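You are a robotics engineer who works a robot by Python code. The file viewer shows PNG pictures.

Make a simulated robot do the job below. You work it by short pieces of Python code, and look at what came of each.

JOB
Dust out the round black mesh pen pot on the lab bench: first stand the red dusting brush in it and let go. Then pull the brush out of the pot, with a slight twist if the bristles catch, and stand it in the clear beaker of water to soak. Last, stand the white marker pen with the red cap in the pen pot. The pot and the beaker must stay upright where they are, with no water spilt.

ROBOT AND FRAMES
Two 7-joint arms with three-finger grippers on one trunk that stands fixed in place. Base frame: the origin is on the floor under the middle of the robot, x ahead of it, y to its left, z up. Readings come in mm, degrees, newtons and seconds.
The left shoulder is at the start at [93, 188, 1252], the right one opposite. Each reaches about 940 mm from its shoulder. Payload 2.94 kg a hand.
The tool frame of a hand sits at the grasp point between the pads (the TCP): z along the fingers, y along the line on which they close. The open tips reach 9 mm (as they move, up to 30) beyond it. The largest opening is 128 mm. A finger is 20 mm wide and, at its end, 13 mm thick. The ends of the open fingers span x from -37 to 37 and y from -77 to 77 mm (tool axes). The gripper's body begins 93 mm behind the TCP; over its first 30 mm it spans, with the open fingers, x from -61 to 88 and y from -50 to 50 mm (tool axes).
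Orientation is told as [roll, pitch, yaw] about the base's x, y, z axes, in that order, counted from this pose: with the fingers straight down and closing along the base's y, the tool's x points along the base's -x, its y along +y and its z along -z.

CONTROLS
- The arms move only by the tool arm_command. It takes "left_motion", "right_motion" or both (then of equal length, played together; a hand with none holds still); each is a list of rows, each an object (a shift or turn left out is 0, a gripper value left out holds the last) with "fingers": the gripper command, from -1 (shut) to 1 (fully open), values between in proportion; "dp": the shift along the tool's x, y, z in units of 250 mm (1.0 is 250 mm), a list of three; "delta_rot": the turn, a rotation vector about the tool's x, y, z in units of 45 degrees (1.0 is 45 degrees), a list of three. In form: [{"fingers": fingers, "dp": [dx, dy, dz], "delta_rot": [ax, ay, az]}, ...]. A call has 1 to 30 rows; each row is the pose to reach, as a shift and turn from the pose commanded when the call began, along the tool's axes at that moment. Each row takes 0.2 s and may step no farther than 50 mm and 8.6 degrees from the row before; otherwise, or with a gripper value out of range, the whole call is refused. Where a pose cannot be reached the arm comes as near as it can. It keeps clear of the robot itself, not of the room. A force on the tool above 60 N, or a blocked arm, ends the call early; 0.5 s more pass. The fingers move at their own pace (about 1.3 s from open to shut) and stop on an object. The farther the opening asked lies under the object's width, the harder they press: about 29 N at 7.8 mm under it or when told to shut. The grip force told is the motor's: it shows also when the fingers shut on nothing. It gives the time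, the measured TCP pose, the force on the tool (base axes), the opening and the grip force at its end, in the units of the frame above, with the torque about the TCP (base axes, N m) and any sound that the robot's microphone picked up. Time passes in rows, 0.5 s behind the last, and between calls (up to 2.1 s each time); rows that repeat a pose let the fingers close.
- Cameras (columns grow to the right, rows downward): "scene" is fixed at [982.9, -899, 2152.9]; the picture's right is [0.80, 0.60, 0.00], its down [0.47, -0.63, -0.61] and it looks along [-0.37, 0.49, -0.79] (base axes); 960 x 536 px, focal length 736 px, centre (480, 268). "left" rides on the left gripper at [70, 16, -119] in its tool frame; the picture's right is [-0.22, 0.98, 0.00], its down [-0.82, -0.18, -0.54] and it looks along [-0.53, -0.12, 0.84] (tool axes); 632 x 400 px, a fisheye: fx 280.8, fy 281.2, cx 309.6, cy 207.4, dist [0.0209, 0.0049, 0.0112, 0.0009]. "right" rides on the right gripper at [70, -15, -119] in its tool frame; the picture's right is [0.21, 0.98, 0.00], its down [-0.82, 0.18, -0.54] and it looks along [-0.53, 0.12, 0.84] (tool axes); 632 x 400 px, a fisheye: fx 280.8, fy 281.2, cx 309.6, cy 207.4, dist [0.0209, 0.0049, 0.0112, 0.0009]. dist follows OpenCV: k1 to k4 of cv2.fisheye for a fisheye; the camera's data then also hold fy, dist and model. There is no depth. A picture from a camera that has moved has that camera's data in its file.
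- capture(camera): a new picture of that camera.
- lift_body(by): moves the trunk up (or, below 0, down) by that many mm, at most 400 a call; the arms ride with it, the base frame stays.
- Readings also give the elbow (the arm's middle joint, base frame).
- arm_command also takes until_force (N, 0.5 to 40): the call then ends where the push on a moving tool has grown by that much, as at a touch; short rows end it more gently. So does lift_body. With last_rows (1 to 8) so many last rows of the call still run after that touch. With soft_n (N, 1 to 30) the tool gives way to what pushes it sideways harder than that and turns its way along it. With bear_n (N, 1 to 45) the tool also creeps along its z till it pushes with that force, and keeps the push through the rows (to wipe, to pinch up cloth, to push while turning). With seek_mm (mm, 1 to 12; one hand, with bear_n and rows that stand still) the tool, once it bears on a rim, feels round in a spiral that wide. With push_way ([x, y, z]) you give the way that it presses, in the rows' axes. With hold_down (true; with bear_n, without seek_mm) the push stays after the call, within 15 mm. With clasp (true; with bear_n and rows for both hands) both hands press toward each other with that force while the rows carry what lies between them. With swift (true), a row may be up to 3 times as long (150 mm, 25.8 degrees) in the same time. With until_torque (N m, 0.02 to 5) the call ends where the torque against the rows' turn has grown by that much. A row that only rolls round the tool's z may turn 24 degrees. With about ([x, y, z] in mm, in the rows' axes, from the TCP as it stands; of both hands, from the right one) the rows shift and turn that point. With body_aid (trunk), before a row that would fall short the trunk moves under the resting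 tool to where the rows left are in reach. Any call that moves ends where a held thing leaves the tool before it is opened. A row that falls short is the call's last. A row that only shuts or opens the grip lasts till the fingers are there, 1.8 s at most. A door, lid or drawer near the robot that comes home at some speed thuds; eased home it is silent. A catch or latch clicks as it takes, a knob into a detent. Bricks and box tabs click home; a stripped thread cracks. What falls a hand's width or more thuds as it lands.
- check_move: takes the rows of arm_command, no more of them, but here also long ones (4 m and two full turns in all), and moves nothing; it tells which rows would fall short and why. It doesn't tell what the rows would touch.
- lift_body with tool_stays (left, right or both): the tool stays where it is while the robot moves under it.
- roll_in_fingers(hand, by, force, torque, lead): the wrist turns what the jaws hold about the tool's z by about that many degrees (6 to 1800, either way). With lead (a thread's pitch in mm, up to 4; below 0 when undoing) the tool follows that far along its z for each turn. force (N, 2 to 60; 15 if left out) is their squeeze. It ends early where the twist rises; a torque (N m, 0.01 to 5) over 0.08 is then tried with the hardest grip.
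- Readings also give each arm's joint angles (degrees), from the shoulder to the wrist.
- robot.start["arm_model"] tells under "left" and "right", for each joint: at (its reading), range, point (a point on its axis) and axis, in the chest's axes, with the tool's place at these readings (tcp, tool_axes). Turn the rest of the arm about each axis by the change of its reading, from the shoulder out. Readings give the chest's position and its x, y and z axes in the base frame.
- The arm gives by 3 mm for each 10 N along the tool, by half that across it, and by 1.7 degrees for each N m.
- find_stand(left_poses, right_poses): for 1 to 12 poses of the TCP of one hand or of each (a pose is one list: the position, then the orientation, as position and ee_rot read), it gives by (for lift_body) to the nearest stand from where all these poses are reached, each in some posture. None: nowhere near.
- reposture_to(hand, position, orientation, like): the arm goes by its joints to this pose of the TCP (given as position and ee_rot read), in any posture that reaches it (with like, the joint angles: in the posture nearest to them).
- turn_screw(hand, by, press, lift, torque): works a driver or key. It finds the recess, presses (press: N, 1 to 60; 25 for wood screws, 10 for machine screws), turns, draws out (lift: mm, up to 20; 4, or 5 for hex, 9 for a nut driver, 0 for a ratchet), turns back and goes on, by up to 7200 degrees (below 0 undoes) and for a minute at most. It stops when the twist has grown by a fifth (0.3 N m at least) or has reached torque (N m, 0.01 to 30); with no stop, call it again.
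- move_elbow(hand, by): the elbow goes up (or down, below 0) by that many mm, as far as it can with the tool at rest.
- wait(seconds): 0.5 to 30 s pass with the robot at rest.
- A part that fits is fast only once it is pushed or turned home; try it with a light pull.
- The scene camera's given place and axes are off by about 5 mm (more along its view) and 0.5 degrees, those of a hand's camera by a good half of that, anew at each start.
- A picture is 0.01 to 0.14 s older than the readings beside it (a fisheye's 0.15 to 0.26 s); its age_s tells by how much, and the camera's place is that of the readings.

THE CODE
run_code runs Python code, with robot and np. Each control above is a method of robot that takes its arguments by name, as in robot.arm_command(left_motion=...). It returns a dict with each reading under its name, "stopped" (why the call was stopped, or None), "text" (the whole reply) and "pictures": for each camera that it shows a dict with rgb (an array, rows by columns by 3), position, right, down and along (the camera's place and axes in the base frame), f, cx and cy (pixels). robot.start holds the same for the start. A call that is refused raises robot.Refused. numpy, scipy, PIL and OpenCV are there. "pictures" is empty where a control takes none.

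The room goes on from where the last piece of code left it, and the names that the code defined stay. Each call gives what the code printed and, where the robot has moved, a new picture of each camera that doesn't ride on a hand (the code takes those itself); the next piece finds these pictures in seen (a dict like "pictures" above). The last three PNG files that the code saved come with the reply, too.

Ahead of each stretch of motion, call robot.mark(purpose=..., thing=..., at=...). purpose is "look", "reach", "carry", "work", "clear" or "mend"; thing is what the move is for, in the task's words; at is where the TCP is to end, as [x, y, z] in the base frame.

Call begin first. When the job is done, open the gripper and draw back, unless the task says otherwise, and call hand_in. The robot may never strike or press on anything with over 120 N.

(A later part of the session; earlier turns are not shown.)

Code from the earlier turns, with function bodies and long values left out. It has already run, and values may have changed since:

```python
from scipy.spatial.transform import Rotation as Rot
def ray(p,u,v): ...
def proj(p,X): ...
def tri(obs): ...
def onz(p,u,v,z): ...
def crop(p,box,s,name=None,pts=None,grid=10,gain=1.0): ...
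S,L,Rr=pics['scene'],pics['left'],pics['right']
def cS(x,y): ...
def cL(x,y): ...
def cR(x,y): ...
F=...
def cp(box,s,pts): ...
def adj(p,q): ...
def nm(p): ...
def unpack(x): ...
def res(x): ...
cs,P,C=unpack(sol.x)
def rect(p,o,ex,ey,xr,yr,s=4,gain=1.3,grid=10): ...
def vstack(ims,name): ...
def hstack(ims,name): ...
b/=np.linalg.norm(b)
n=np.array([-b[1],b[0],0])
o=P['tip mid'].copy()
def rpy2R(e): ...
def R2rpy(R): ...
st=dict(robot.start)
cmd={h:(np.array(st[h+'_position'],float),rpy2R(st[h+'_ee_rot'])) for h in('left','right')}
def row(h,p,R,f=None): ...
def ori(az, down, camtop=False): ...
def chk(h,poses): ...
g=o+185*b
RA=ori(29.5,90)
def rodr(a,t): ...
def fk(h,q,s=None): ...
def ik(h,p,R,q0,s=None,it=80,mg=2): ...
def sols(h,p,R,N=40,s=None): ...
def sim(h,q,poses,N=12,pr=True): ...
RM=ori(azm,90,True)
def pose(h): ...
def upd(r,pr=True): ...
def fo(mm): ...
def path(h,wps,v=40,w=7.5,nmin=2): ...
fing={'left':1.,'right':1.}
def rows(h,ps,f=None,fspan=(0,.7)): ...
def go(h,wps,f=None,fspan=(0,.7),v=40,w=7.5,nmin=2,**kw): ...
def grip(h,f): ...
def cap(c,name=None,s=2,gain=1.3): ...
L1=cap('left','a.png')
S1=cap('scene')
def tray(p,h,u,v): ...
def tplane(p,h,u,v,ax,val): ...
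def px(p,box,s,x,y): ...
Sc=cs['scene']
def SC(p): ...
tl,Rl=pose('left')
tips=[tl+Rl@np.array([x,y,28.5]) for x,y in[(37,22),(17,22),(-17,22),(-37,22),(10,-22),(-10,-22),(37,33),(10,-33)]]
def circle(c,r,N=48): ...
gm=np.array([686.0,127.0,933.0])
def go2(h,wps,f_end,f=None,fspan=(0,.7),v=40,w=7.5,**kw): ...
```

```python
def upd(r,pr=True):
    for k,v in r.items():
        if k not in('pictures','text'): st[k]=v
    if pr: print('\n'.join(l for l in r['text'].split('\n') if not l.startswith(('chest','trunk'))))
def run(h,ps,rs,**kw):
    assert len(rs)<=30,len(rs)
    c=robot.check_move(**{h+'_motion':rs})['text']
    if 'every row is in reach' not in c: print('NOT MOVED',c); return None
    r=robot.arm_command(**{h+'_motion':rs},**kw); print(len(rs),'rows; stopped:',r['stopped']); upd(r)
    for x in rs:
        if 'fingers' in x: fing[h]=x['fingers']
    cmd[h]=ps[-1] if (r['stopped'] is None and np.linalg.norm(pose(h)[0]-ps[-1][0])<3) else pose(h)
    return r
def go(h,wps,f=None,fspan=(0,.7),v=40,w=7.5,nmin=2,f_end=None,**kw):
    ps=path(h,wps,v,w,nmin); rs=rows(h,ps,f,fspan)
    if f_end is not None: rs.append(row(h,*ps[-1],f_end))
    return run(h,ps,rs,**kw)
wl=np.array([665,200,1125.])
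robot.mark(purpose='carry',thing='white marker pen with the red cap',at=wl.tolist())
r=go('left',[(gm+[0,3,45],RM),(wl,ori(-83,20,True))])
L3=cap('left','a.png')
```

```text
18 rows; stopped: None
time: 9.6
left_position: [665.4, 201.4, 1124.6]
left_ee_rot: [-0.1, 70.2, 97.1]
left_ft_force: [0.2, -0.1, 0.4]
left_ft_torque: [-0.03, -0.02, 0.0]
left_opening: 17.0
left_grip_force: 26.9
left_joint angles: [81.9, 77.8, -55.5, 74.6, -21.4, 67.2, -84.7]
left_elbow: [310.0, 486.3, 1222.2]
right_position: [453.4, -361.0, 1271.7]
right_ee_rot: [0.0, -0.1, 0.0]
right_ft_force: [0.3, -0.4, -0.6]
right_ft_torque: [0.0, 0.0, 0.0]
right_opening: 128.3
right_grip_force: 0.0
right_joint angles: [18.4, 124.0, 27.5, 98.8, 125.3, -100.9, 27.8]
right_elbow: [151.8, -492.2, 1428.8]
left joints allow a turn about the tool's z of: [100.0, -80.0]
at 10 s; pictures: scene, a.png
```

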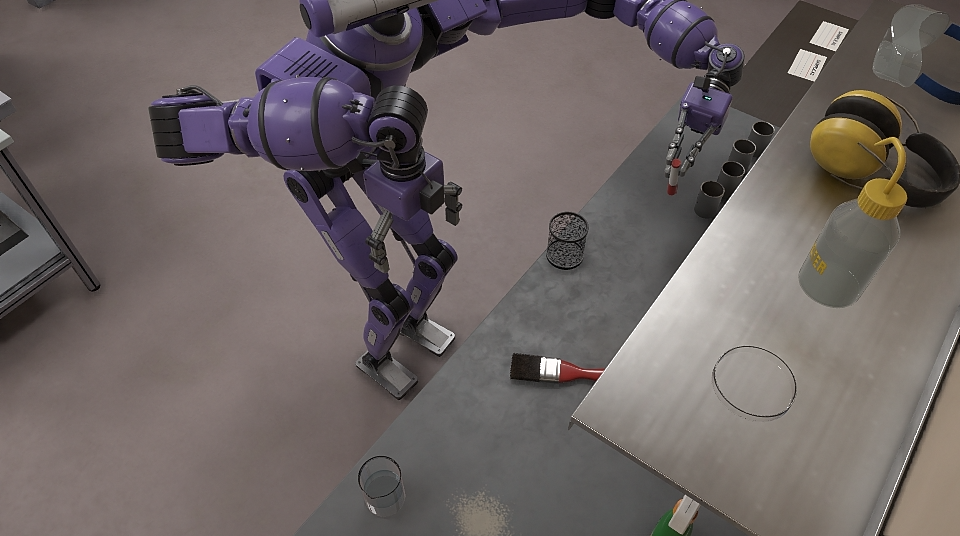

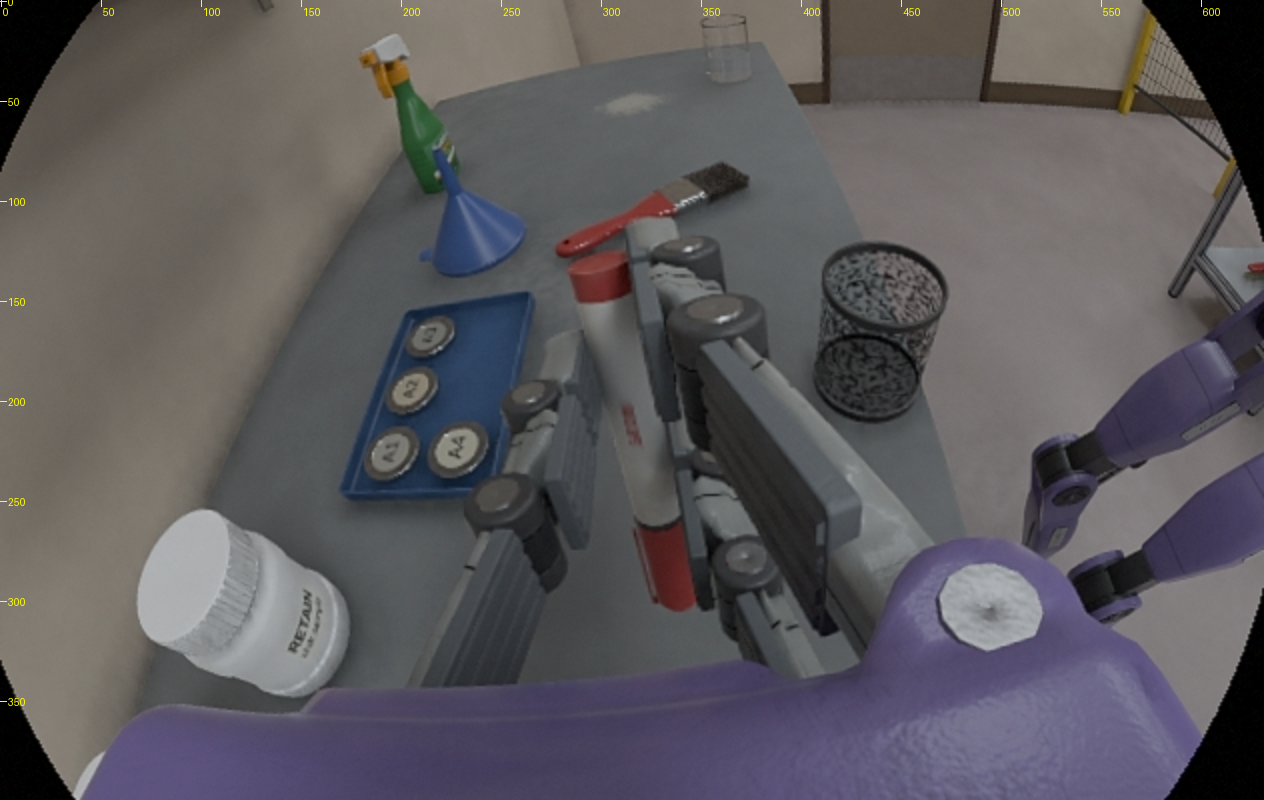

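```python
pre=g+[-20,-11,80]
qpre,e=ik('right',pre,RA,[106,51,-72,56,90,-90,-1]); print(qpre,e)
robot.mark(purpose='reach',thing='red dusting brush',at=g.tolist())
r=robot.reposture_to(hand='right',position=pre.tolist(),orientation=R2rpy(RA).tolist(),like=qpre.tolist()); upd(r)
cmd['right']=(pre,RA) if np.linalg.norm(pose('right')[0]-pre)<3 else pose('right')
R1=cap('right','a.png'); L4=cap('left','b.png')
```

```text
[106.2  50.6 -71.7  55.8  90.5 -90.3  -1. ] 0.04008516085889368
Traceback (most recent call last):
  File "code14", line 5, in <module>
    r=robot.reposture_to(hand='right',position=pre.tolist(),orientation=R2rpy(RA).tolist(),like=qpre.tolist()); upd(r)
Refused: it found no way there; nothing moved
at 10 s; pictures: scene
```

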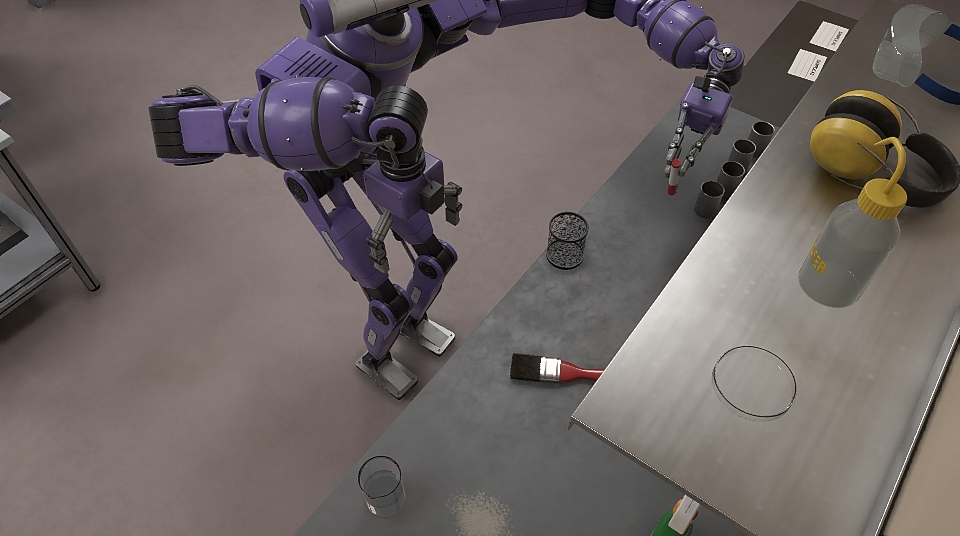

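```python
q0=np.array(st['right_joint angles']); p0=pose('right')[0]
for pp in (pre,[715,-211,1020],[700,-220,1030],[680,-231,1050],[650,-250,1080]):
    pp=np.array(pp,float)
    q,e=ik('right',pp,RA,[104,58,-68,66,92,-93,3])
    dev=0;zm=1e9
    u=(pp-p0)/np.linalg.norm(pp-p0)
    for t in np.linspace(0,1,21):
        p=fk('right',q0+(q-q0)*t)[0]; d=p-p0; dev=max(dev,np.linalg.norm(d-u*(d@u))); zm=min(zm,p[2])
    print(pp,q,round(dev),round(zm),robot.find_stand(right_poses=[list(pp)+list(R2rpy(RA))])['text'])
```

```text
[ 742.  -195.9 1012. ] [105.4  50.4 -69.7  55.8  89.  -91.2  -1. ] 169 996 by: None
[ 715. -211. 1020.] [103.8  56.5 -68.9  65.9  90.1 -91.6   3. ] 152 1012 by: 0.0
[ 700. -220. 1030.] [103.5  59.8 -68.3  70.7  90.9 -92.3   4.6] 144 1024 by: 0.0
[ 680. -231. 1050.] [103.7  64.  -67.3  76.3  92.3 -93.8   6.5] 133 1046 by: 0.0
[ 650. -250. 1080.] [104.1  70.  -65.7  83.5  94.7 -96.1   8.3] 118 1077 by: 0.0
at 10 s; pictures: scene
```

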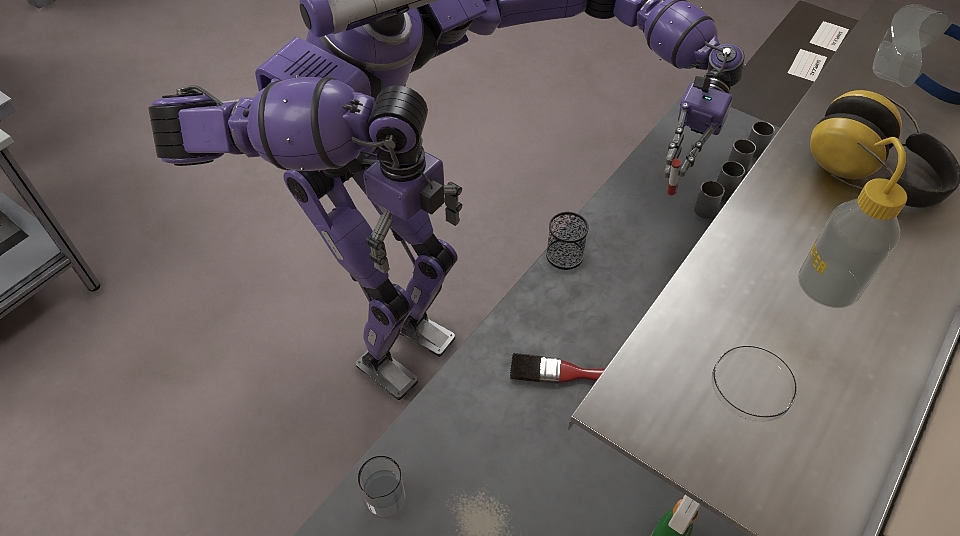

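```python
pre=np.array([700,-220,1030.])
qpre,e=ik('right',pre,RA,[104,58,-68,66,92,-93,3])
robot.mark(purpose='reach',thing='red dusting brush',at=g.tolist())
r=robot.reposture_to(hand='right',position=pre.tolist(),orientation=R2rpy(RA).tolist(),like=qpre.tolist()); upd(r)
cmd['right']=(pre,RA) if np.linalg.norm(pose('right')[0]-pre)<3 else pose('right')
R1=cap('right','a.png'); L4=cap('left','b.png')
print(chk('right',[(g+[0,0,30],RA),(g,RA)])['text'])
```

```text
Traceback (most recent call last):
  File "code16", line 5, in <module>
    r=robot.reposture_to(hand='right',position=pre.tolist(),orientation=R2rpy(RA).tolist(),like=qpre.tolist()); upd(r)
Refused: it found no way there; nothing moved
at 10 s; pictures: scene
```

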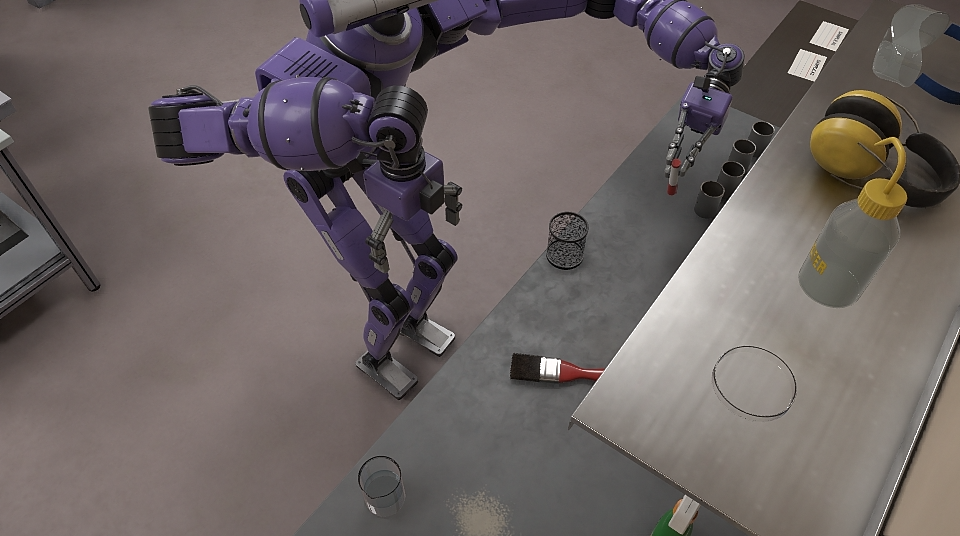

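```python
pre=g+[-10,-6,60]
for via in ([(500,-450,1180,0),(600,-400,1060,10)],[(480,-420,1150,0),(600,-350,1050,10)],[(450,-450,1080,0)],[(420,-400,1080,0)],[(520,-460,1080,0)],[(400,-361,1080,0)],[(480,-250,1080,10)],[(450,-200,1080,10)]):
    w=[(v[:3],ori(v[3],90)) for v in via]+[(pre,RA),(g,RA)]
    ps=path('right',w,48,8)
    print(via,len(ps),chk('right',ps[:30])['text'])
q,e=ik('right',pre,RA,[104,58,-68,66,92,-93,3])
ps=[fk('right',q0+(q-q0)*t)[:2] for t in np.linspace(0,1,20)[1:]]+[(g,RA)]
print(chk('right',ps)['text'])
```

```text
[(500, -450, 1180, 0), (600, -400, 1060, 10)] 18 right hand would fall short: row 12, 13, 14, 15, 16, 17, 18 (row 12: joint 1, 2 at its end (1 is at the shoulder); short by 47.0 mm and 4.0 degrees; another posture of the arm reaches the last pose; with body_aid the robot looks for a place from which the rows are in reach)
[(480, -420, 1150, 0), (600, -350, 1050, 10)] 17 right hand would fall short: row 11, 12, 13, 14, 15, 16, 17 (row 11: joint 1, 2 at its end (1 is at the shoulder); short by 23.0 mm and 2.0 degrees; another posture of the arm reaches the last pose; with body_aid the robot looks for a place from which the rows are in reach)
[(450, -450, 1080, 0)] 22 right hand would fall short: row 18 (row 18: the arm would meet the robot's body; short by 17.0 mm and 1.0 degrees; another posture of the arm reaches the last pose; with body_aid the robot looks for a place from which the rows are in reach)
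[(420, -400, 1080, 0)] 21 right hand would fall short: row 17 (row 17: the arm would meet the robot's body; short by 19.0 mm and 1.0 degrees; another posture of the arm reaches the last pose; with body_aid the robot looks for a place from which the rows are in reach)
[(520, -460, 1080, 0)] 20 right hand would fall short: row 13, 14, 15, 16, 17, 18, 19, 20 (row 13: joint 1, 2 at its end (1 is at the shoulder); short by 10.0 mm and 1.0 degrees; another posture of the arm reaches the last pose; with body_aid the robot looks for a place from which the rows are in reach)
[(400, -361, 1080, 0)] 21 right hand would fall short: row 17 (row 17: the arm would meet the robot's body; short by 11.0 mm and 1.0 degrees; another posture of the arm reaches the last pose; with body_aid the robot looks for a place from which the rows are in reach)
[(480, -250, 1080, 10)] 18 right hand would fall short: row 12, 13, 14, 15, 16, 17, 18 (row 12: joint 2 at its end (1 is at the shoulder); short by 41.0 mm and 3.0 degrees; another posture of the arm reaches the last pose; with body_aid the robot looks for a place from which the rows are in reach)
[(450, -200, 1080, 10)] 20 right hand would fall short: row 13, 14, 15, 16, 17, 18, 19, 20 (row 13: joint 2 at its end (1 is at the shoulder); short by 10.0 mm and 1.0 degrees; another posture of the arm reaches the last pose; with body_aid the robot looks for a place from which the rows are in reach)
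right hand would fall short: row 19 (row 19: the arm would meet the robot's body; short by 31.0 mm and 7.0 degrees; another posture of the arm reaches the last pose; with body_aid the robot looks for a place from which the rows are in reach)
at 10 s; pictures: scene
```

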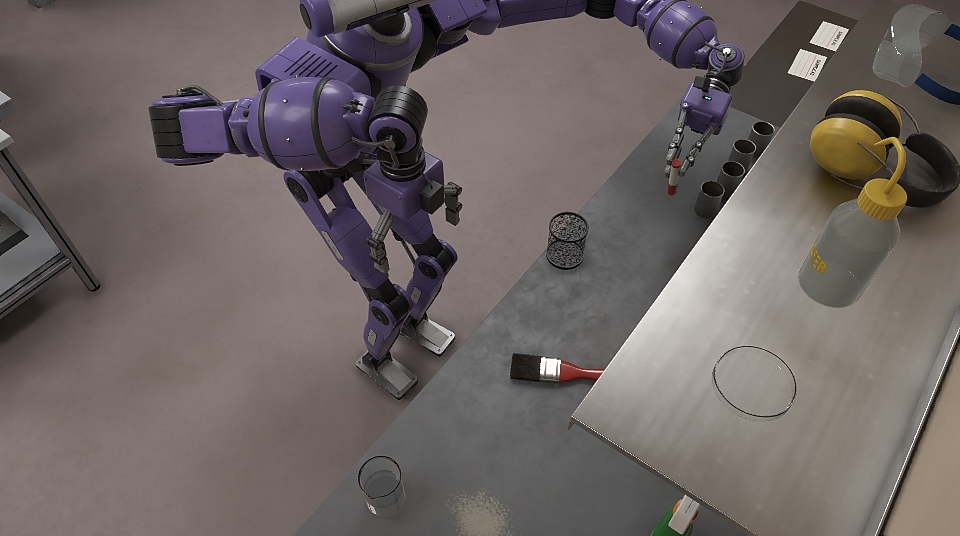

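```python
import re
def tst(h,w,v=45,wv=8):
    ps=path(h,w,v,wv); t=chk(h,ps[:30])['text']
    mm=re.search(r'row ([\d, ]+) \(',t)
    print([tuple(np.round(x[0]).astype(int).tolist()) for x in w],len(ps),t[:170].replace('right hand would fall short','').split('; another')[0],[ps[int(i)-1][0] for i in mm.group(1).split(',')][:2] if mm else '')
    return 'every row' in t
for via in ([(450,-450,1080,0,90)],[(450,-450,1080,0,90),(650,-290,1010,20,85)],[(470,-430,1080,0,85),(650,-290,1010,20,80)],[(500,-400,1100,0,75),(650,-280,1020,20,75)],[(530,-380,1110,5,70),(660,-270,1020,20,75)],[(550,-340,1130,10,65),(670,-250,1030,20,70)],[(560,-320,1130,15,60),(680,-240,1030,25,65)],[(520,-340,1100,20,70),(660,-250,1020,25,75)]):
    tst('right',[(v[:3],ori(v[3],v[4])) for v in via]+[(g+[-15,-9,50],RA),(g,RA)])
```

```text
[(450, -450, 1080), (747, -194, 982), (762, -185, 932)] 21 : row 18 (row 18: the arm would meet the robot's body; short by 7.0 mm and 0.0 degrees [array([ 740.1, -198.6,  989. ])]
[(450, -450, 1080), (650, -290, 1010), (747, -194, 982), (762, -185, 932)] 20 every row is in reach 
[(470, -430, 1080), (650, -290, 1010), (747, -194, 982), (762, -185, 932)] 19 : row 17 (row 17: the arm would meet the robot's body; short by 9.0 mm and 0.0 degrees [array([ 752.9, -189.9,  971.3])]
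[(500, -400, 1100), (650, -280, 1020), (747, -194, 982), (762, -185, 932)] 16 : row 14 (row 14: the arm would meet the robot's body; short by 21.0 mm and 1.0 degrees [array([ 751.7, -190.8,  973.6])]
[(530, -380, 1110), (660, -270, 1020), (747, -194, 982), (762, -185, 932)] 15 : row 13 (row 13: the arm would meet the robot's body; short by 22.0 mm and 1.0 degrees [array([ 751.5, -191. ,  974. ])]
[(550, -340, 1130), (670, -250, 1030), (747, -194, 982), (762, -185, 932)] 18 : row 15 (row 15: the arm would meet the robot's body; short by 9.0 mm and 2.0 degrees [array([ 741.9, -197.3,  988.6])]
[(560, -320, 1130), (680, -240, 1030), (747, -194, 982), (762, -185, 932)] 19 : row 16 (row 16: the arm would meet the robot's body; short by 10.0 mm and 2.0 degrees [array([ 742.8, -196.6,  987.9])]
[(520, -340, 1100), (660, -250, 1020), (747, -194, 982), (762, -185, 932)] 15 : row 13 (row 13: the arm would meet the robot's body; short by 20.0 mm and 1.0 degrees [array([ 752. , -190.9,  973. ])]
at 10 s; pictures: scene
```

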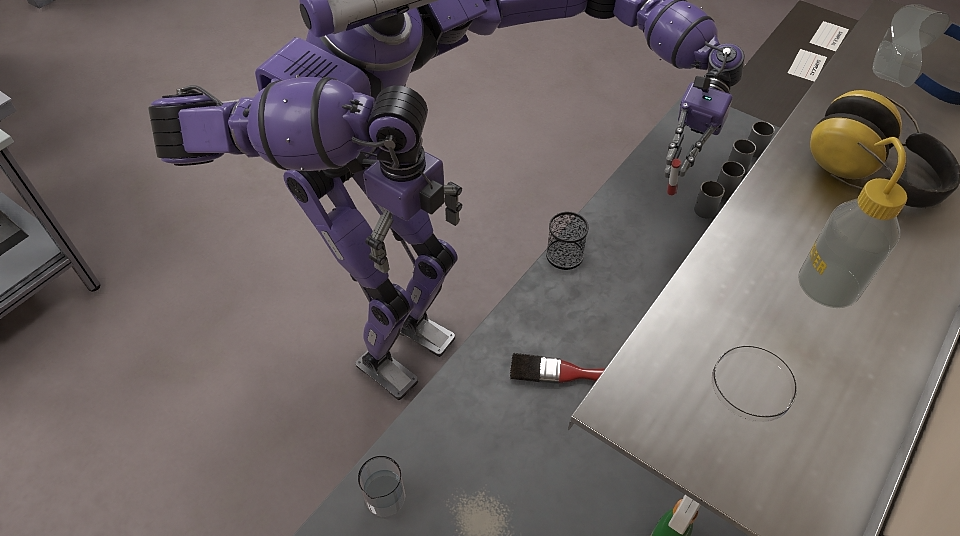

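```python
for dn in (78,82,86):
  for via in ([(530,-380,1110,5,70)],[(550,-350,1110,10,70)],[(520,-350,1110,10,75)]):
    tst('right',[(v[:3],ori(v[3],v[4])) for v in via]+[(g+[-12,-7,55],ori(29.5,dn)),(g+[-3,-2,25],ori(29.5,(dn+180)/3)),(g,RA)],v=24,wv=5)
```

```text
[(530, -380, 1110), (750, -192, 987), (759, -187, 957), (762, -185, 932)] 26 : row 25 (row 25: the arm would meet the robot's body; short by 7.0 mm and 1.0 degrees [array([ 761.4, -185.4,  938.9])]
[(550, -350, 1110), (750, -192, 987), (759, -187, 957), (762, -185, 932)] 25 : row 18, 19, 20, 21, 22, 23, 24, 25 (row 18: joint 1, 2 at its end (1 is at the shoulder); short by 18.0 mm and 1.0 degrees [array([ 710.8, -225.6, 1024.3]), array([ 725.9, -211.6, 1014.3])]
[(520, -350, 1110), (750, -192, 987), (759, -187, 957), (762, -185, 932)] 25 : row 18, 19, 20, 21, 22, 23, 24, 25 (row 18: joint 1, 2 at its end (1 is at the shoulder); short by 25.0 mm and 2.0 degrees [array([ 706.4, -223.7, 1023.4]), array([ 723.2, -210.8, 1013.8])]
[(530, -380, 1110), (750, -192, 987), (759, -187, 957), (762, -185, 932)] 25 every row is in reach 
[(550, -350, 1110), (750, -192, 987), (759, -187, 957), (762, -185, 932)] 25 : row 18, 19, 20, 21, 22, 23, 24, 25 (row 18: joint 2 at its end (1 is at the shoulder); short by 19.0 mm and 2.0 degrees [array([ 705.3, -230.2, 1028.8]), array([ 720.8, -215.7, 1018.8])]
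[(520, -350, 1110), (750, -192, 987), (759, -187, 957), (762, -185, 932)] 25 : row 18, 19, 20, 21, 22, 23, 24, 25 (row 18: joint 1, 2 at its end (1 is at the shoulder); short by 24.0 mm and 2.0 degrees [array([ 700.3, -228.1, 1027.6]), array([ 717.7, -214.7, 1018.1])]
[(530, -380, 1110), (750, -192, 987), (759, -187, 957), (762, -185, 932)] 25 every row is in reach 
[(550, -350, 1110), (750, -192, 987), (759, -187, 957), (762, -185, 932)] 25 : row 17, 18, 19, 20, 21, 22, 23, 24, 25 (row 17: joint 2 at its end (1 is at the shoulder); short by 6.0 mm and 1.0 degrees [array([ 688.2, -246.4, 1037.7]), array([ 705.3, -230.2, 1028.8])]
[(520, -350, 1110), (750, -192, 987), (759, -187, 957), (762, -185, 932)] 25 : row 17, 18, 19, 20, 21, 22, 23, 24, 25 (row 17: joint 1, 2 at its end (1 is at the shoulder); short by 9.0 mm and 1.0 degrees [array([ 681. , -243. , 1035.9]), array([ 700.3, -228.1, 1027.6])]
at 10 s; pictures: scene
```

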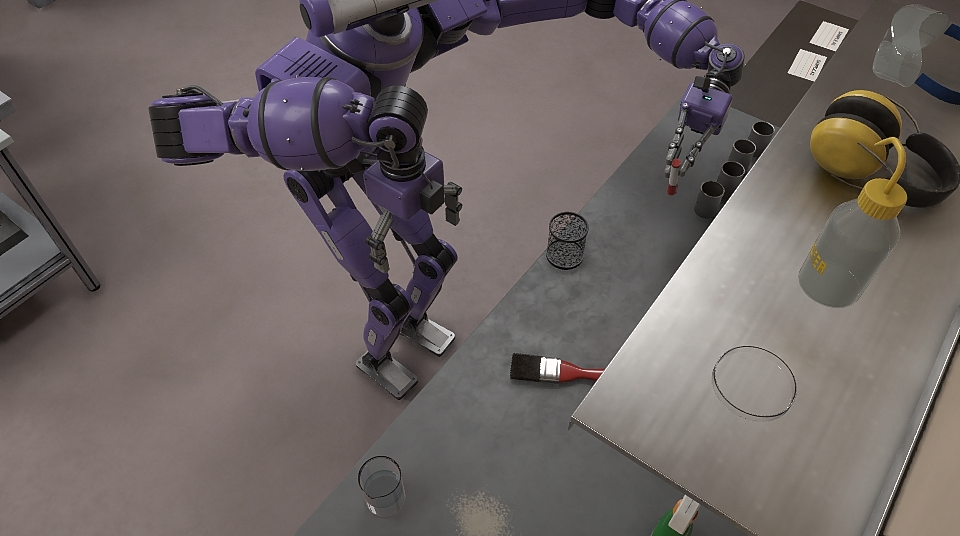

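```python
w=[([515,-395,1095],ori(5,68)),(g+[-18,-10,58],ori(29.5,82))]
ps=path('right',w,36,6)
ext=[(g+np.array([-18,-10,58])*(1-t),ori(29.5,82+8*t)) for t in (.15,.4,.65,.85,1)]
c=chk('right',ps+ext)['text']; print(len(ps),c)
if 'joint' not in c:
    robot.mark(purpose='reach',thing='red dusting brush',at=g.tolist())
    r=go('right',w,f=fo(56),fspan=(.3,.85),v=36,w=6)
    R1=cap('right','a.png'); L4=cap('left','b.png')
```

```text
17 right hand would fall short: row 21 (row 21: the arm would meet the robot's body; short by 9.0 mm and 1.0 degrees; another posture of the arm reaches the last pose; with body_aid the robot looks for a place from which the rows are in reach)
17 rows; stopped: None
time: 13.9
left_position: [665.2, 201.3, 1124.6]
left_ee_rot: [0.0, 70.2, 97.1]
left_ft_force: [0.9, -0.6, -0.8]
left_ft_torque: [0.01, 0.01, -0.01]
left_opening: 17.0
left_grip_force: 26.6
left_joint angles: [81.8, 77.7, -55.5, 74.6, -21.5, 67.2, -84.6]
left_elbow: [310.0, 486.3, 1222.2]
right_position: [742.8, -198.1, 989.0]
right_ee_rot: [0.3, -8.3, 29.5]
right_ft_force: [0.0, 0.2, -0.5]
right_ft_torque: [0.0, 0.02, 0.02]
right_opening: 55.5
right_grip_force: 0.0
right_joint angles: [88.3, 48.0, -39.6, 65.5, 67.6, -95.1, -0.3]
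right_elbow: [408.9, -349.0, 1161.2]
right joints allow a turn about the tool's z of: [180.0, -120.0]
at 14 s; pictures: scene, a.png, b.png
```

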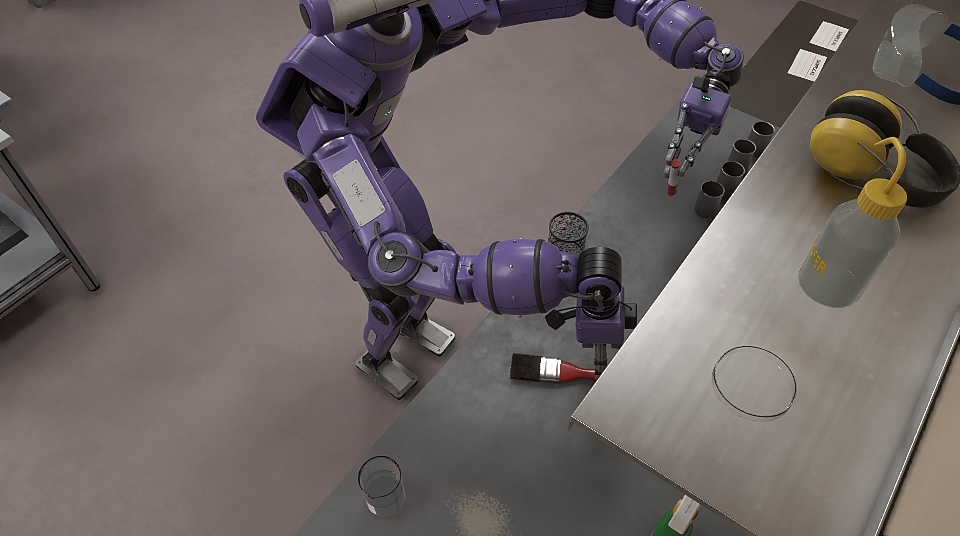

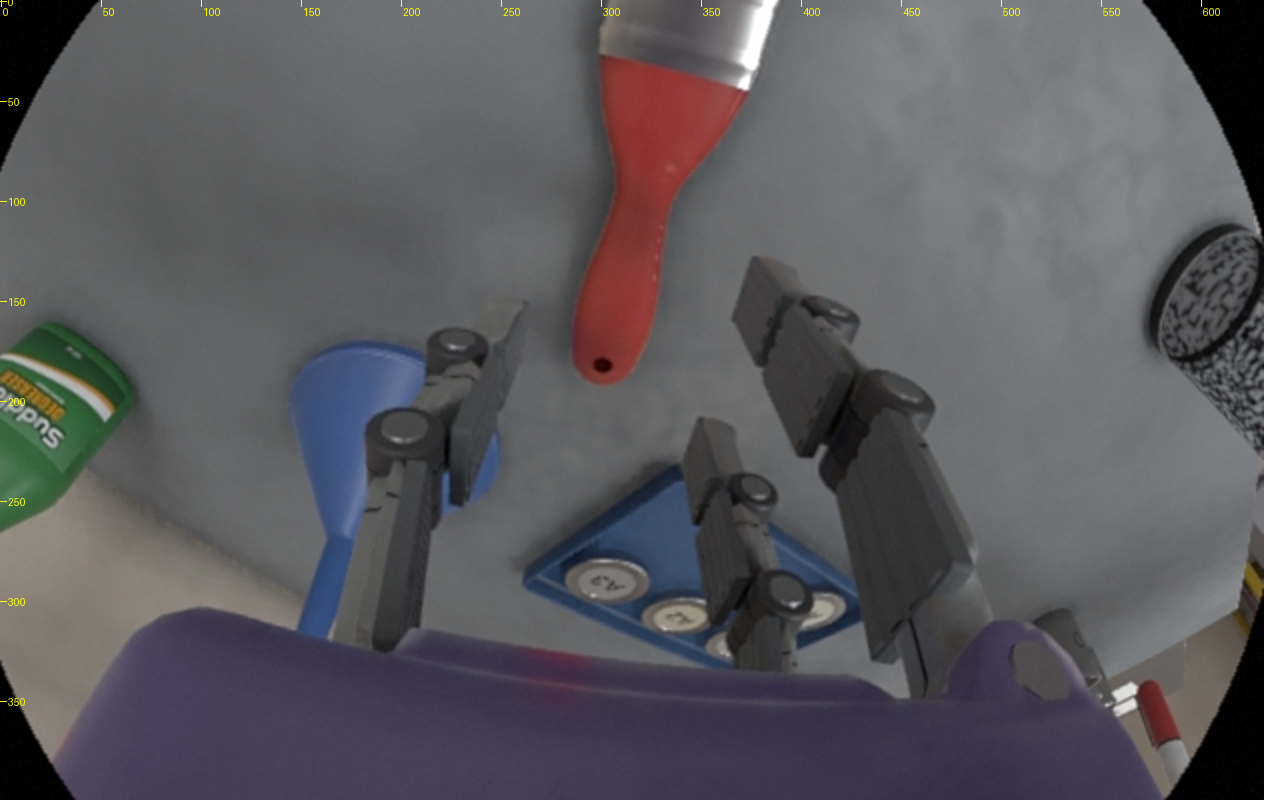

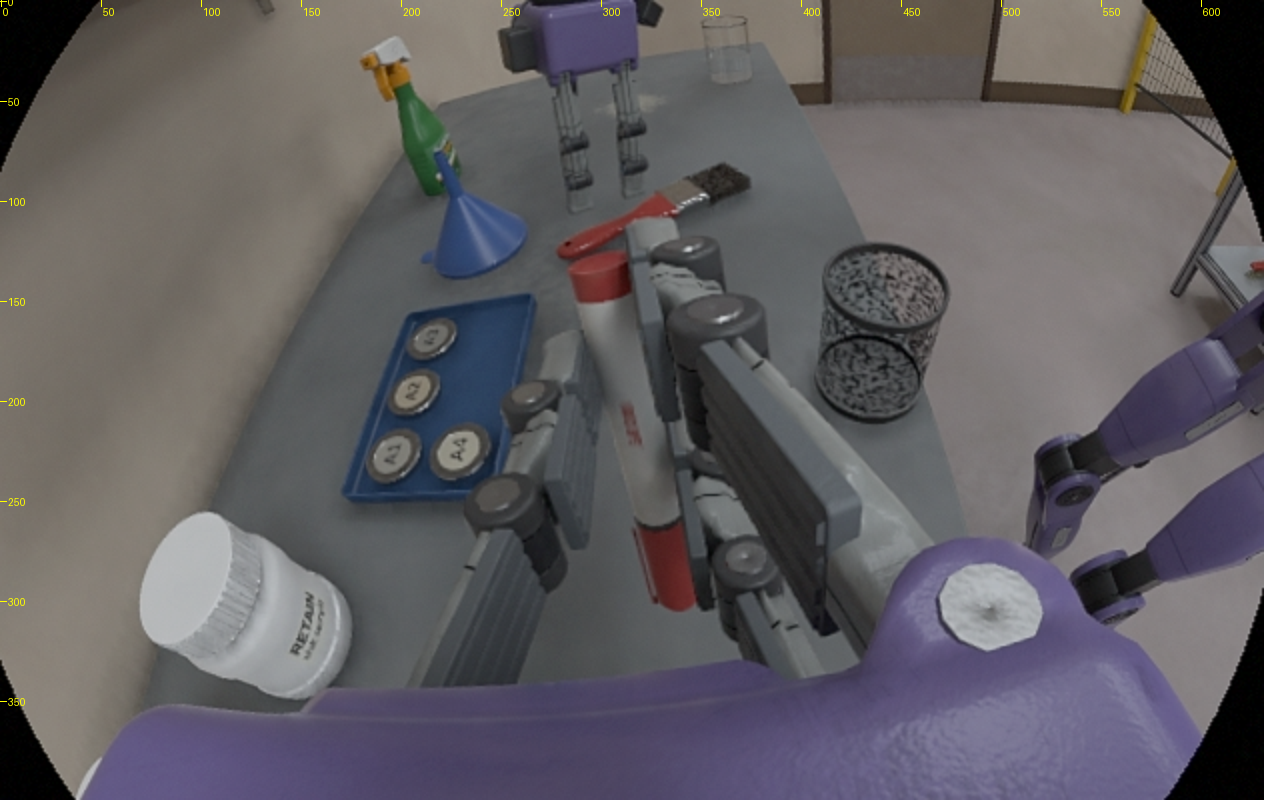

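```python
print('hole',*tri([(R1,602.5/2-.5,365/2-.5),(cs['right'],)+F['hole'][1][1:],(cs['left'],)+F['hole'][0][1:],(L4,568/2-.5,245/2-.5)]))
o2=o.copy(); o2[2]=908.5
vstack([rect(R1,o2,b,n,(60,240),(-40,40),s=6),rect(L4,o2,b,n,(-20,240),(-40,40),s=4)],'a.png')
crop(L4,(265,70,385,140),9,'b.png',gain=1.4,pts=proj(L4,[o2+s*b+[0,0,z] for s in(0,55,93,221) for z in(-7.5,0,7.5)]+[o2+26*n+[0,0,z] for z in(-7.5,0,7.5)]))
for u,v,x in[(752,258,37),(732,320,17),(698,420,-17),(682,464,-37),(529,302,10),(521,358,-10)]: print(tplane(R1,'right',u/2-.5,v/2-.5,0,x))
for dn in(90,89,88):
    for v_ in(12,20): tst('right',[(g,ori(29.5,dn))],v=v_)
```

```text
hole [ 782.1 -173.4  912.6] [array([0. , 0.3]), array([ 0.1, -0.3]), array([-0.2,  0. ]), array([-0.2,  0.1])]
[37.  27.7 18.4]
[17.  29.5 24.4]
[-17.   29.5  24.5]
[-37.   30.4  28.2]
[ 10.  -26.4  24.7]
[-10.  -26.6  29.3]
[(762, -185, 932)] 8 every row is in reach 
[(762, -185, 932)] 6 every row is in reach 
[(762, -185, 932)] 8 every row is in reach 
[(762, -185, 932)] 6 every row is in reach 
[(762, -185, 932)] 8 every row is in reach 
[(762, -185, 932)] 6 every row is in reach
at 14 s; pictures: scene, a.png, b.png
```

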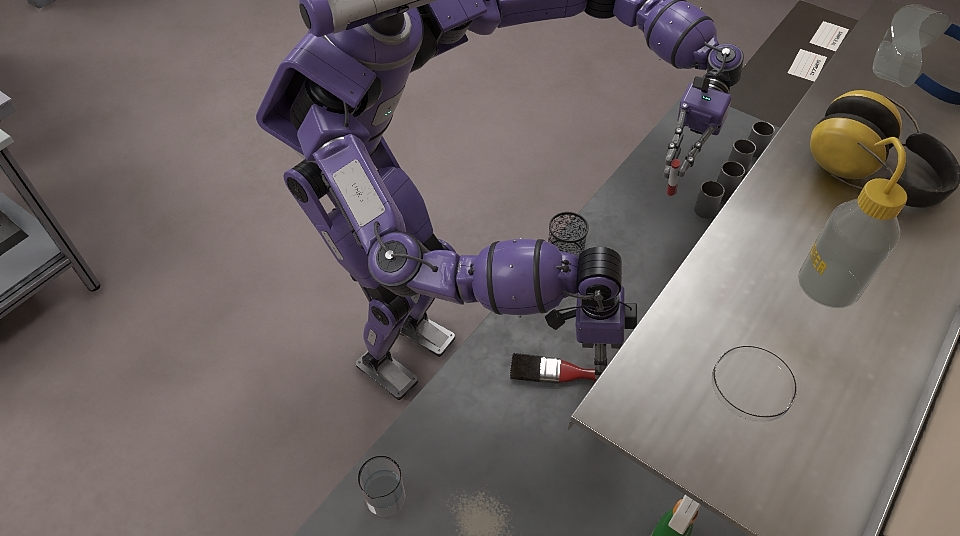

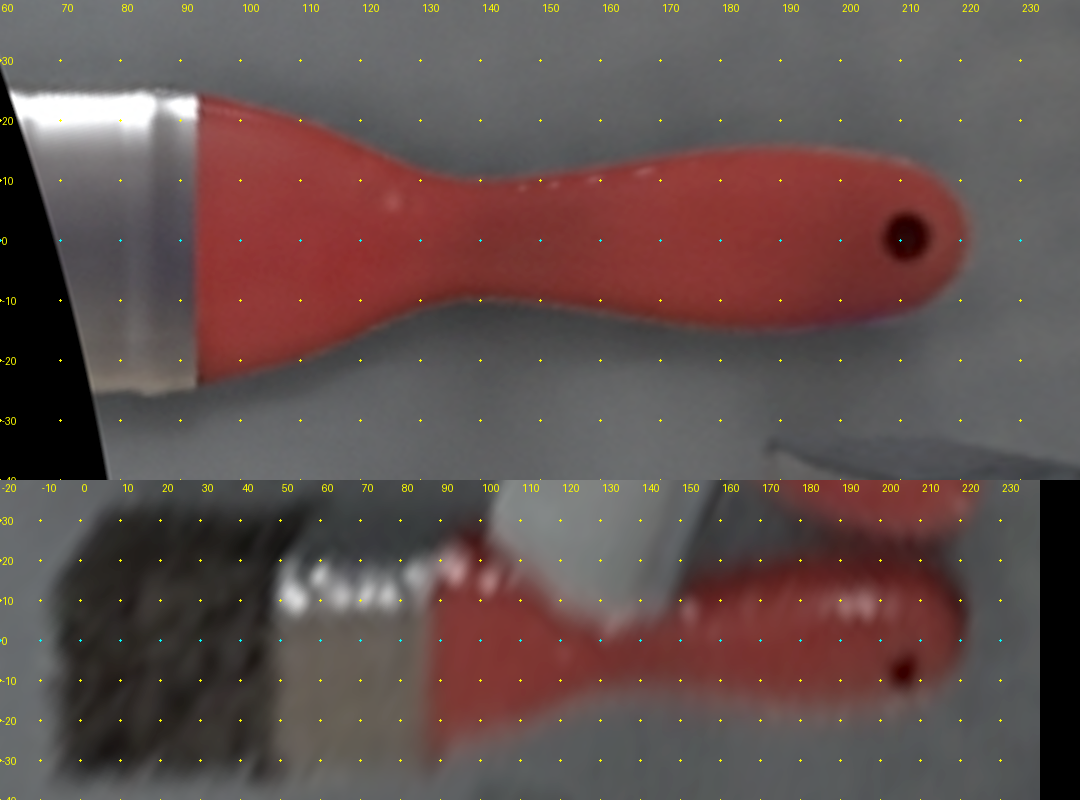

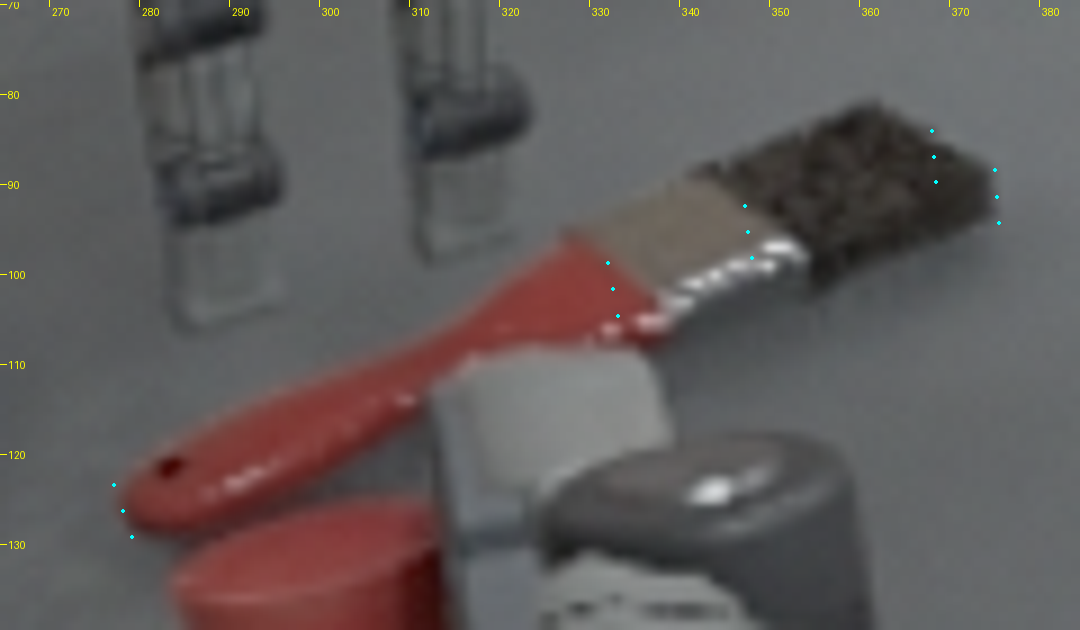

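```python
g=o+186*b+0.4*n; g[2]=931.8
robot.mark(purpose='reach',thing='red dusting brush',at=g.tolist())
r=go('right',[(g+[-3,-2,18],ori(29.5,89)),(g,RA)],v=16)
if r is None: r=go('right',[(g,RA)],v=12)
p_,R_=pose('right'); print(p_-g,np.degrees(Rot.from_matrix(RA.T@R_).as_rotvec()))
if np.linalg.norm(p_-g)<2.5 and abs(p_[2]-g[2])<1.5 and abs(st['right_ft_force'][2])<4:
    grip('right',fo(16))
R2=cap('right','a.png'); L5=cap('left'); crop(L5,(250,60,390,150),8,'b.png',gain=1.4)
```

```text
6 rows; stopped: None
time: 16.5
left_position: [665.8, 201.6, 1124.7]
left_ee_rot: [0.0, 70.2, 97.1]
left_ft_force: [-0.6, 0.3, -1.0]
left_ft_torque: [0.04, -0.01, 0.02]
left_opening: 17.0
left_grip_force: 26.5
left_joint angles: [81.9, 77.7, -55.5, 74.4, -21.5, 67.3, -84.6]
left_elbow: [310.0, 486.3, 1222.2]
right_position: [762.4, -180.5, 931.0]
right_ee_rot: [-0.1, 0.2, 29.4]
right_ft_force: [0.4, 0.1, -0.5]
right_ft_torque: [-0.02, 0.01, 0.0]
right_opening: 55.5
right_grip_force: 0.1
right_joint angles: [92.7, 35.2, -39.0, 42.8, 58.2, -96.1, -9.7]
right_elbow: [439.0, -269.9, 1148.4]
right joints allow a turn about the tool's z of: [190.0, -160.0]
[-0.3  3.6 -0.8] [0.1 0.2 0.1]
at 16 s; pictures: scene, a.png, b.png
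```

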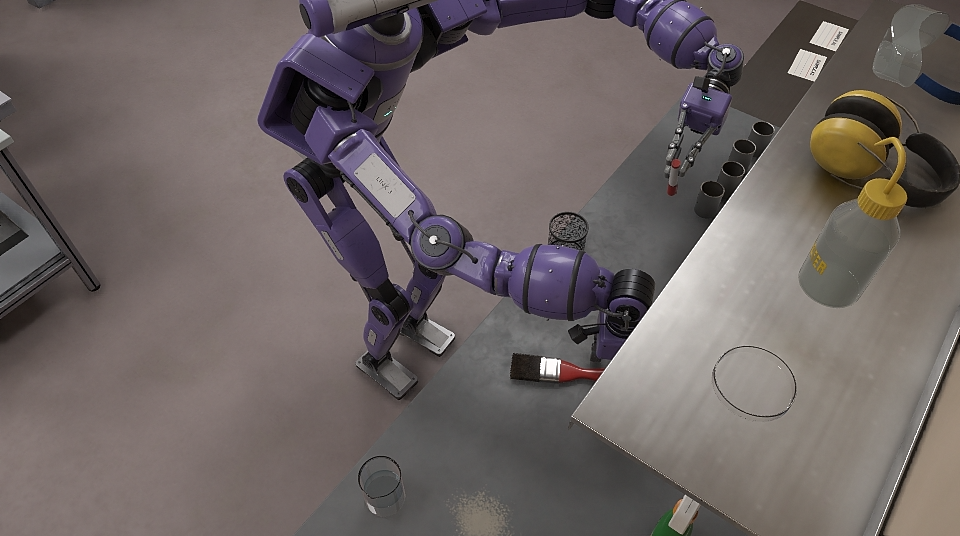

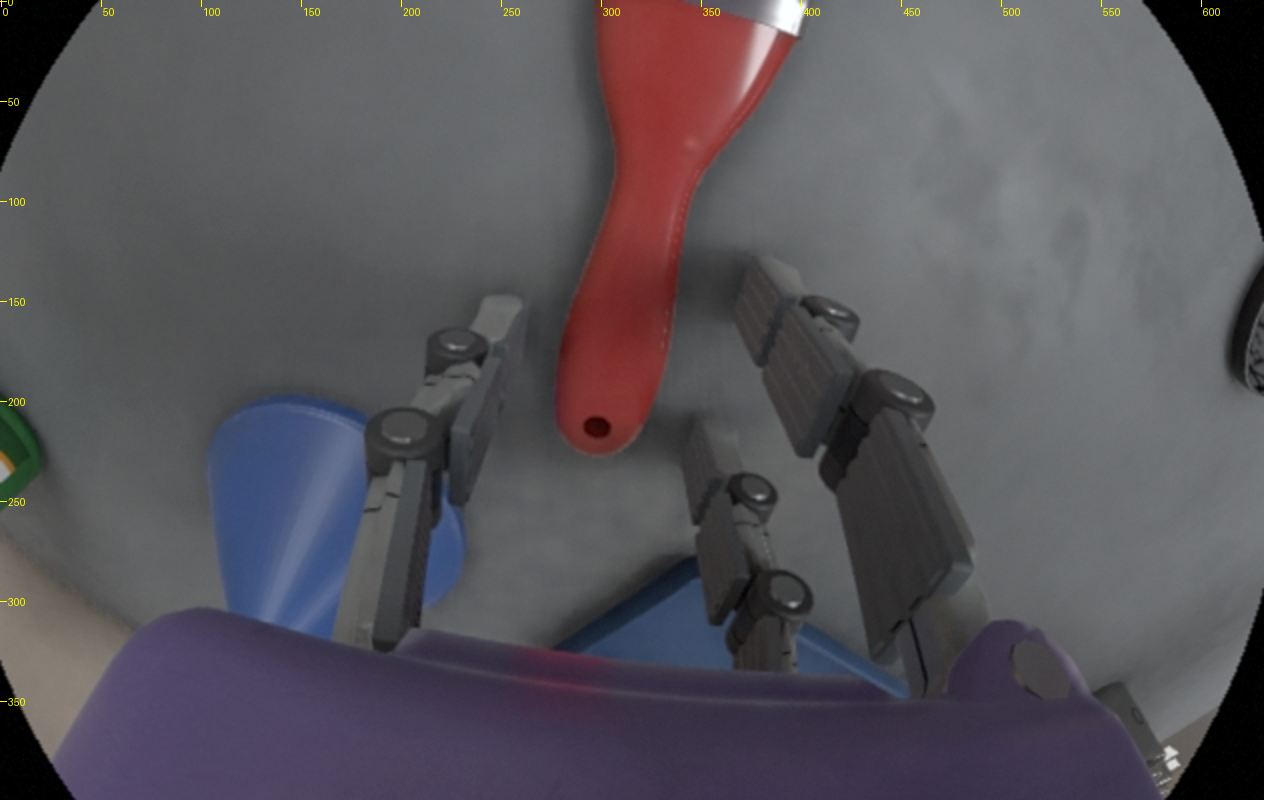

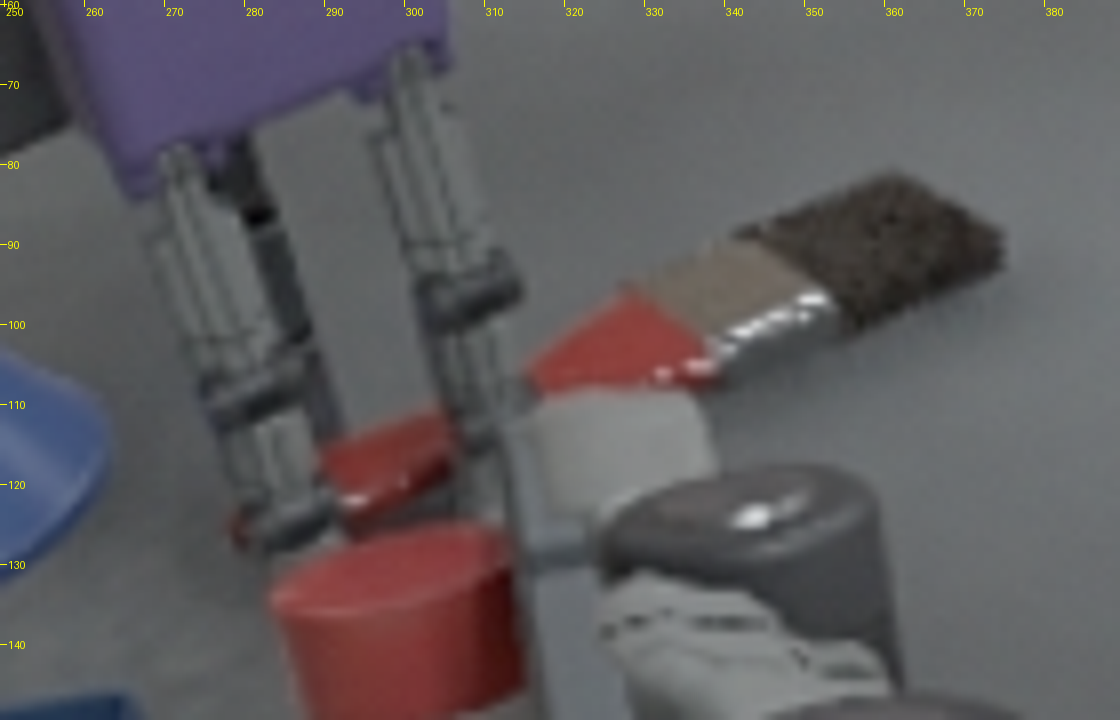

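```python
for q in[(597,427),(558,360),(668,372),(615,175),(695,186)]: print(tplane(R2,'right',q[0]/2-.5,q[1]/2-.5,2,22.5 if q[1]<400 else 18.5))
def run(h,ps,rs,**kw):
    assert len(rs)<=30,len(rs)
    c=robot.check_move(**{h+'_motion':rs})['text']
    if 'every row is in reach' not in c: print('NOT MOVED',c); return None
    r=robot.arm_command(**{h+'_motion':rs},**kw); print(len(rs),'rows; stopped:',r['stopped']); upd(r)
    for x in rs:
        if 'fingers' in x: fing[h]=x['fingers']
    cmd[h]=ps[-1] if (r['stopped'] is None and np.linalg.norm(pose(h)[0]-ps[-1][0])<8) else pose(h)
    print('measured - aimed',pose(h)[0]-ps[-1][0],np.degrees(Rot.from_matrix(ps[-1][1].T@pose(h)[1]).as_rotvec()))
    return r
p_,R_=cmd['right']; t=p_+R_@np.array([0.7,-2.5,0])
r=run('right',[(t,R_)],[row('right',t,R_,fo(42)),row('right',t,R_,fo(16))])
R3=cap('right','a.png'); L5=cap('left'); crop(L5,(250,60,390,150),8,'b.png',gain=1.4)
```

```text
[-23.2  -2.2  18.5]
[ -5.6 -17.2  22.5]
[-2.6 14.5 22.5]
[ 48.8 -12.4  22.5]
[50.7  7.7 22.5]
2 rows; stopped: None
time: 17.6
left_position: [665.8, 201.6, 1124.7]
left_ee_rot: [0.0, 70.2, 97.1]
left_ft_force: [-0.4, -0.3, -0.5]
left_ft_torque: [-0.02, 0.01, -0.03]
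left_opening: 17.0
left_grip_force: 26.3
left_joint angles: [81.9, 77.7, -55.5, 74.4, -21.5, 67.3, -84.6]
left_elbow: [310.0, 486.3, 1222.2]
right_position: [763.1, -185.6, 932.2]
right_ee_rot: [-0.1, 0.5, 29.6]
right_ft_force: [-0.8, 0.4, 0.0]
right_ft_torque: [0.03, -0.04, 0.0]
right_opening: 27.1
right_grip_force: 28.9
right_joint angles: [93.0, 35.2, -39.1, 42.0, 58.1, -96.3, -10.2]
right_elbow: [438.1, -268.6, 1153.3]
right joints allow a turn about the tool's z of: [190.0, -160.0]
measured - aimed [ 0.1 -2.6  1.2] [ 0.   0.3 -0.2]
at 18 s; pictures: scene, a.png, b.png
```

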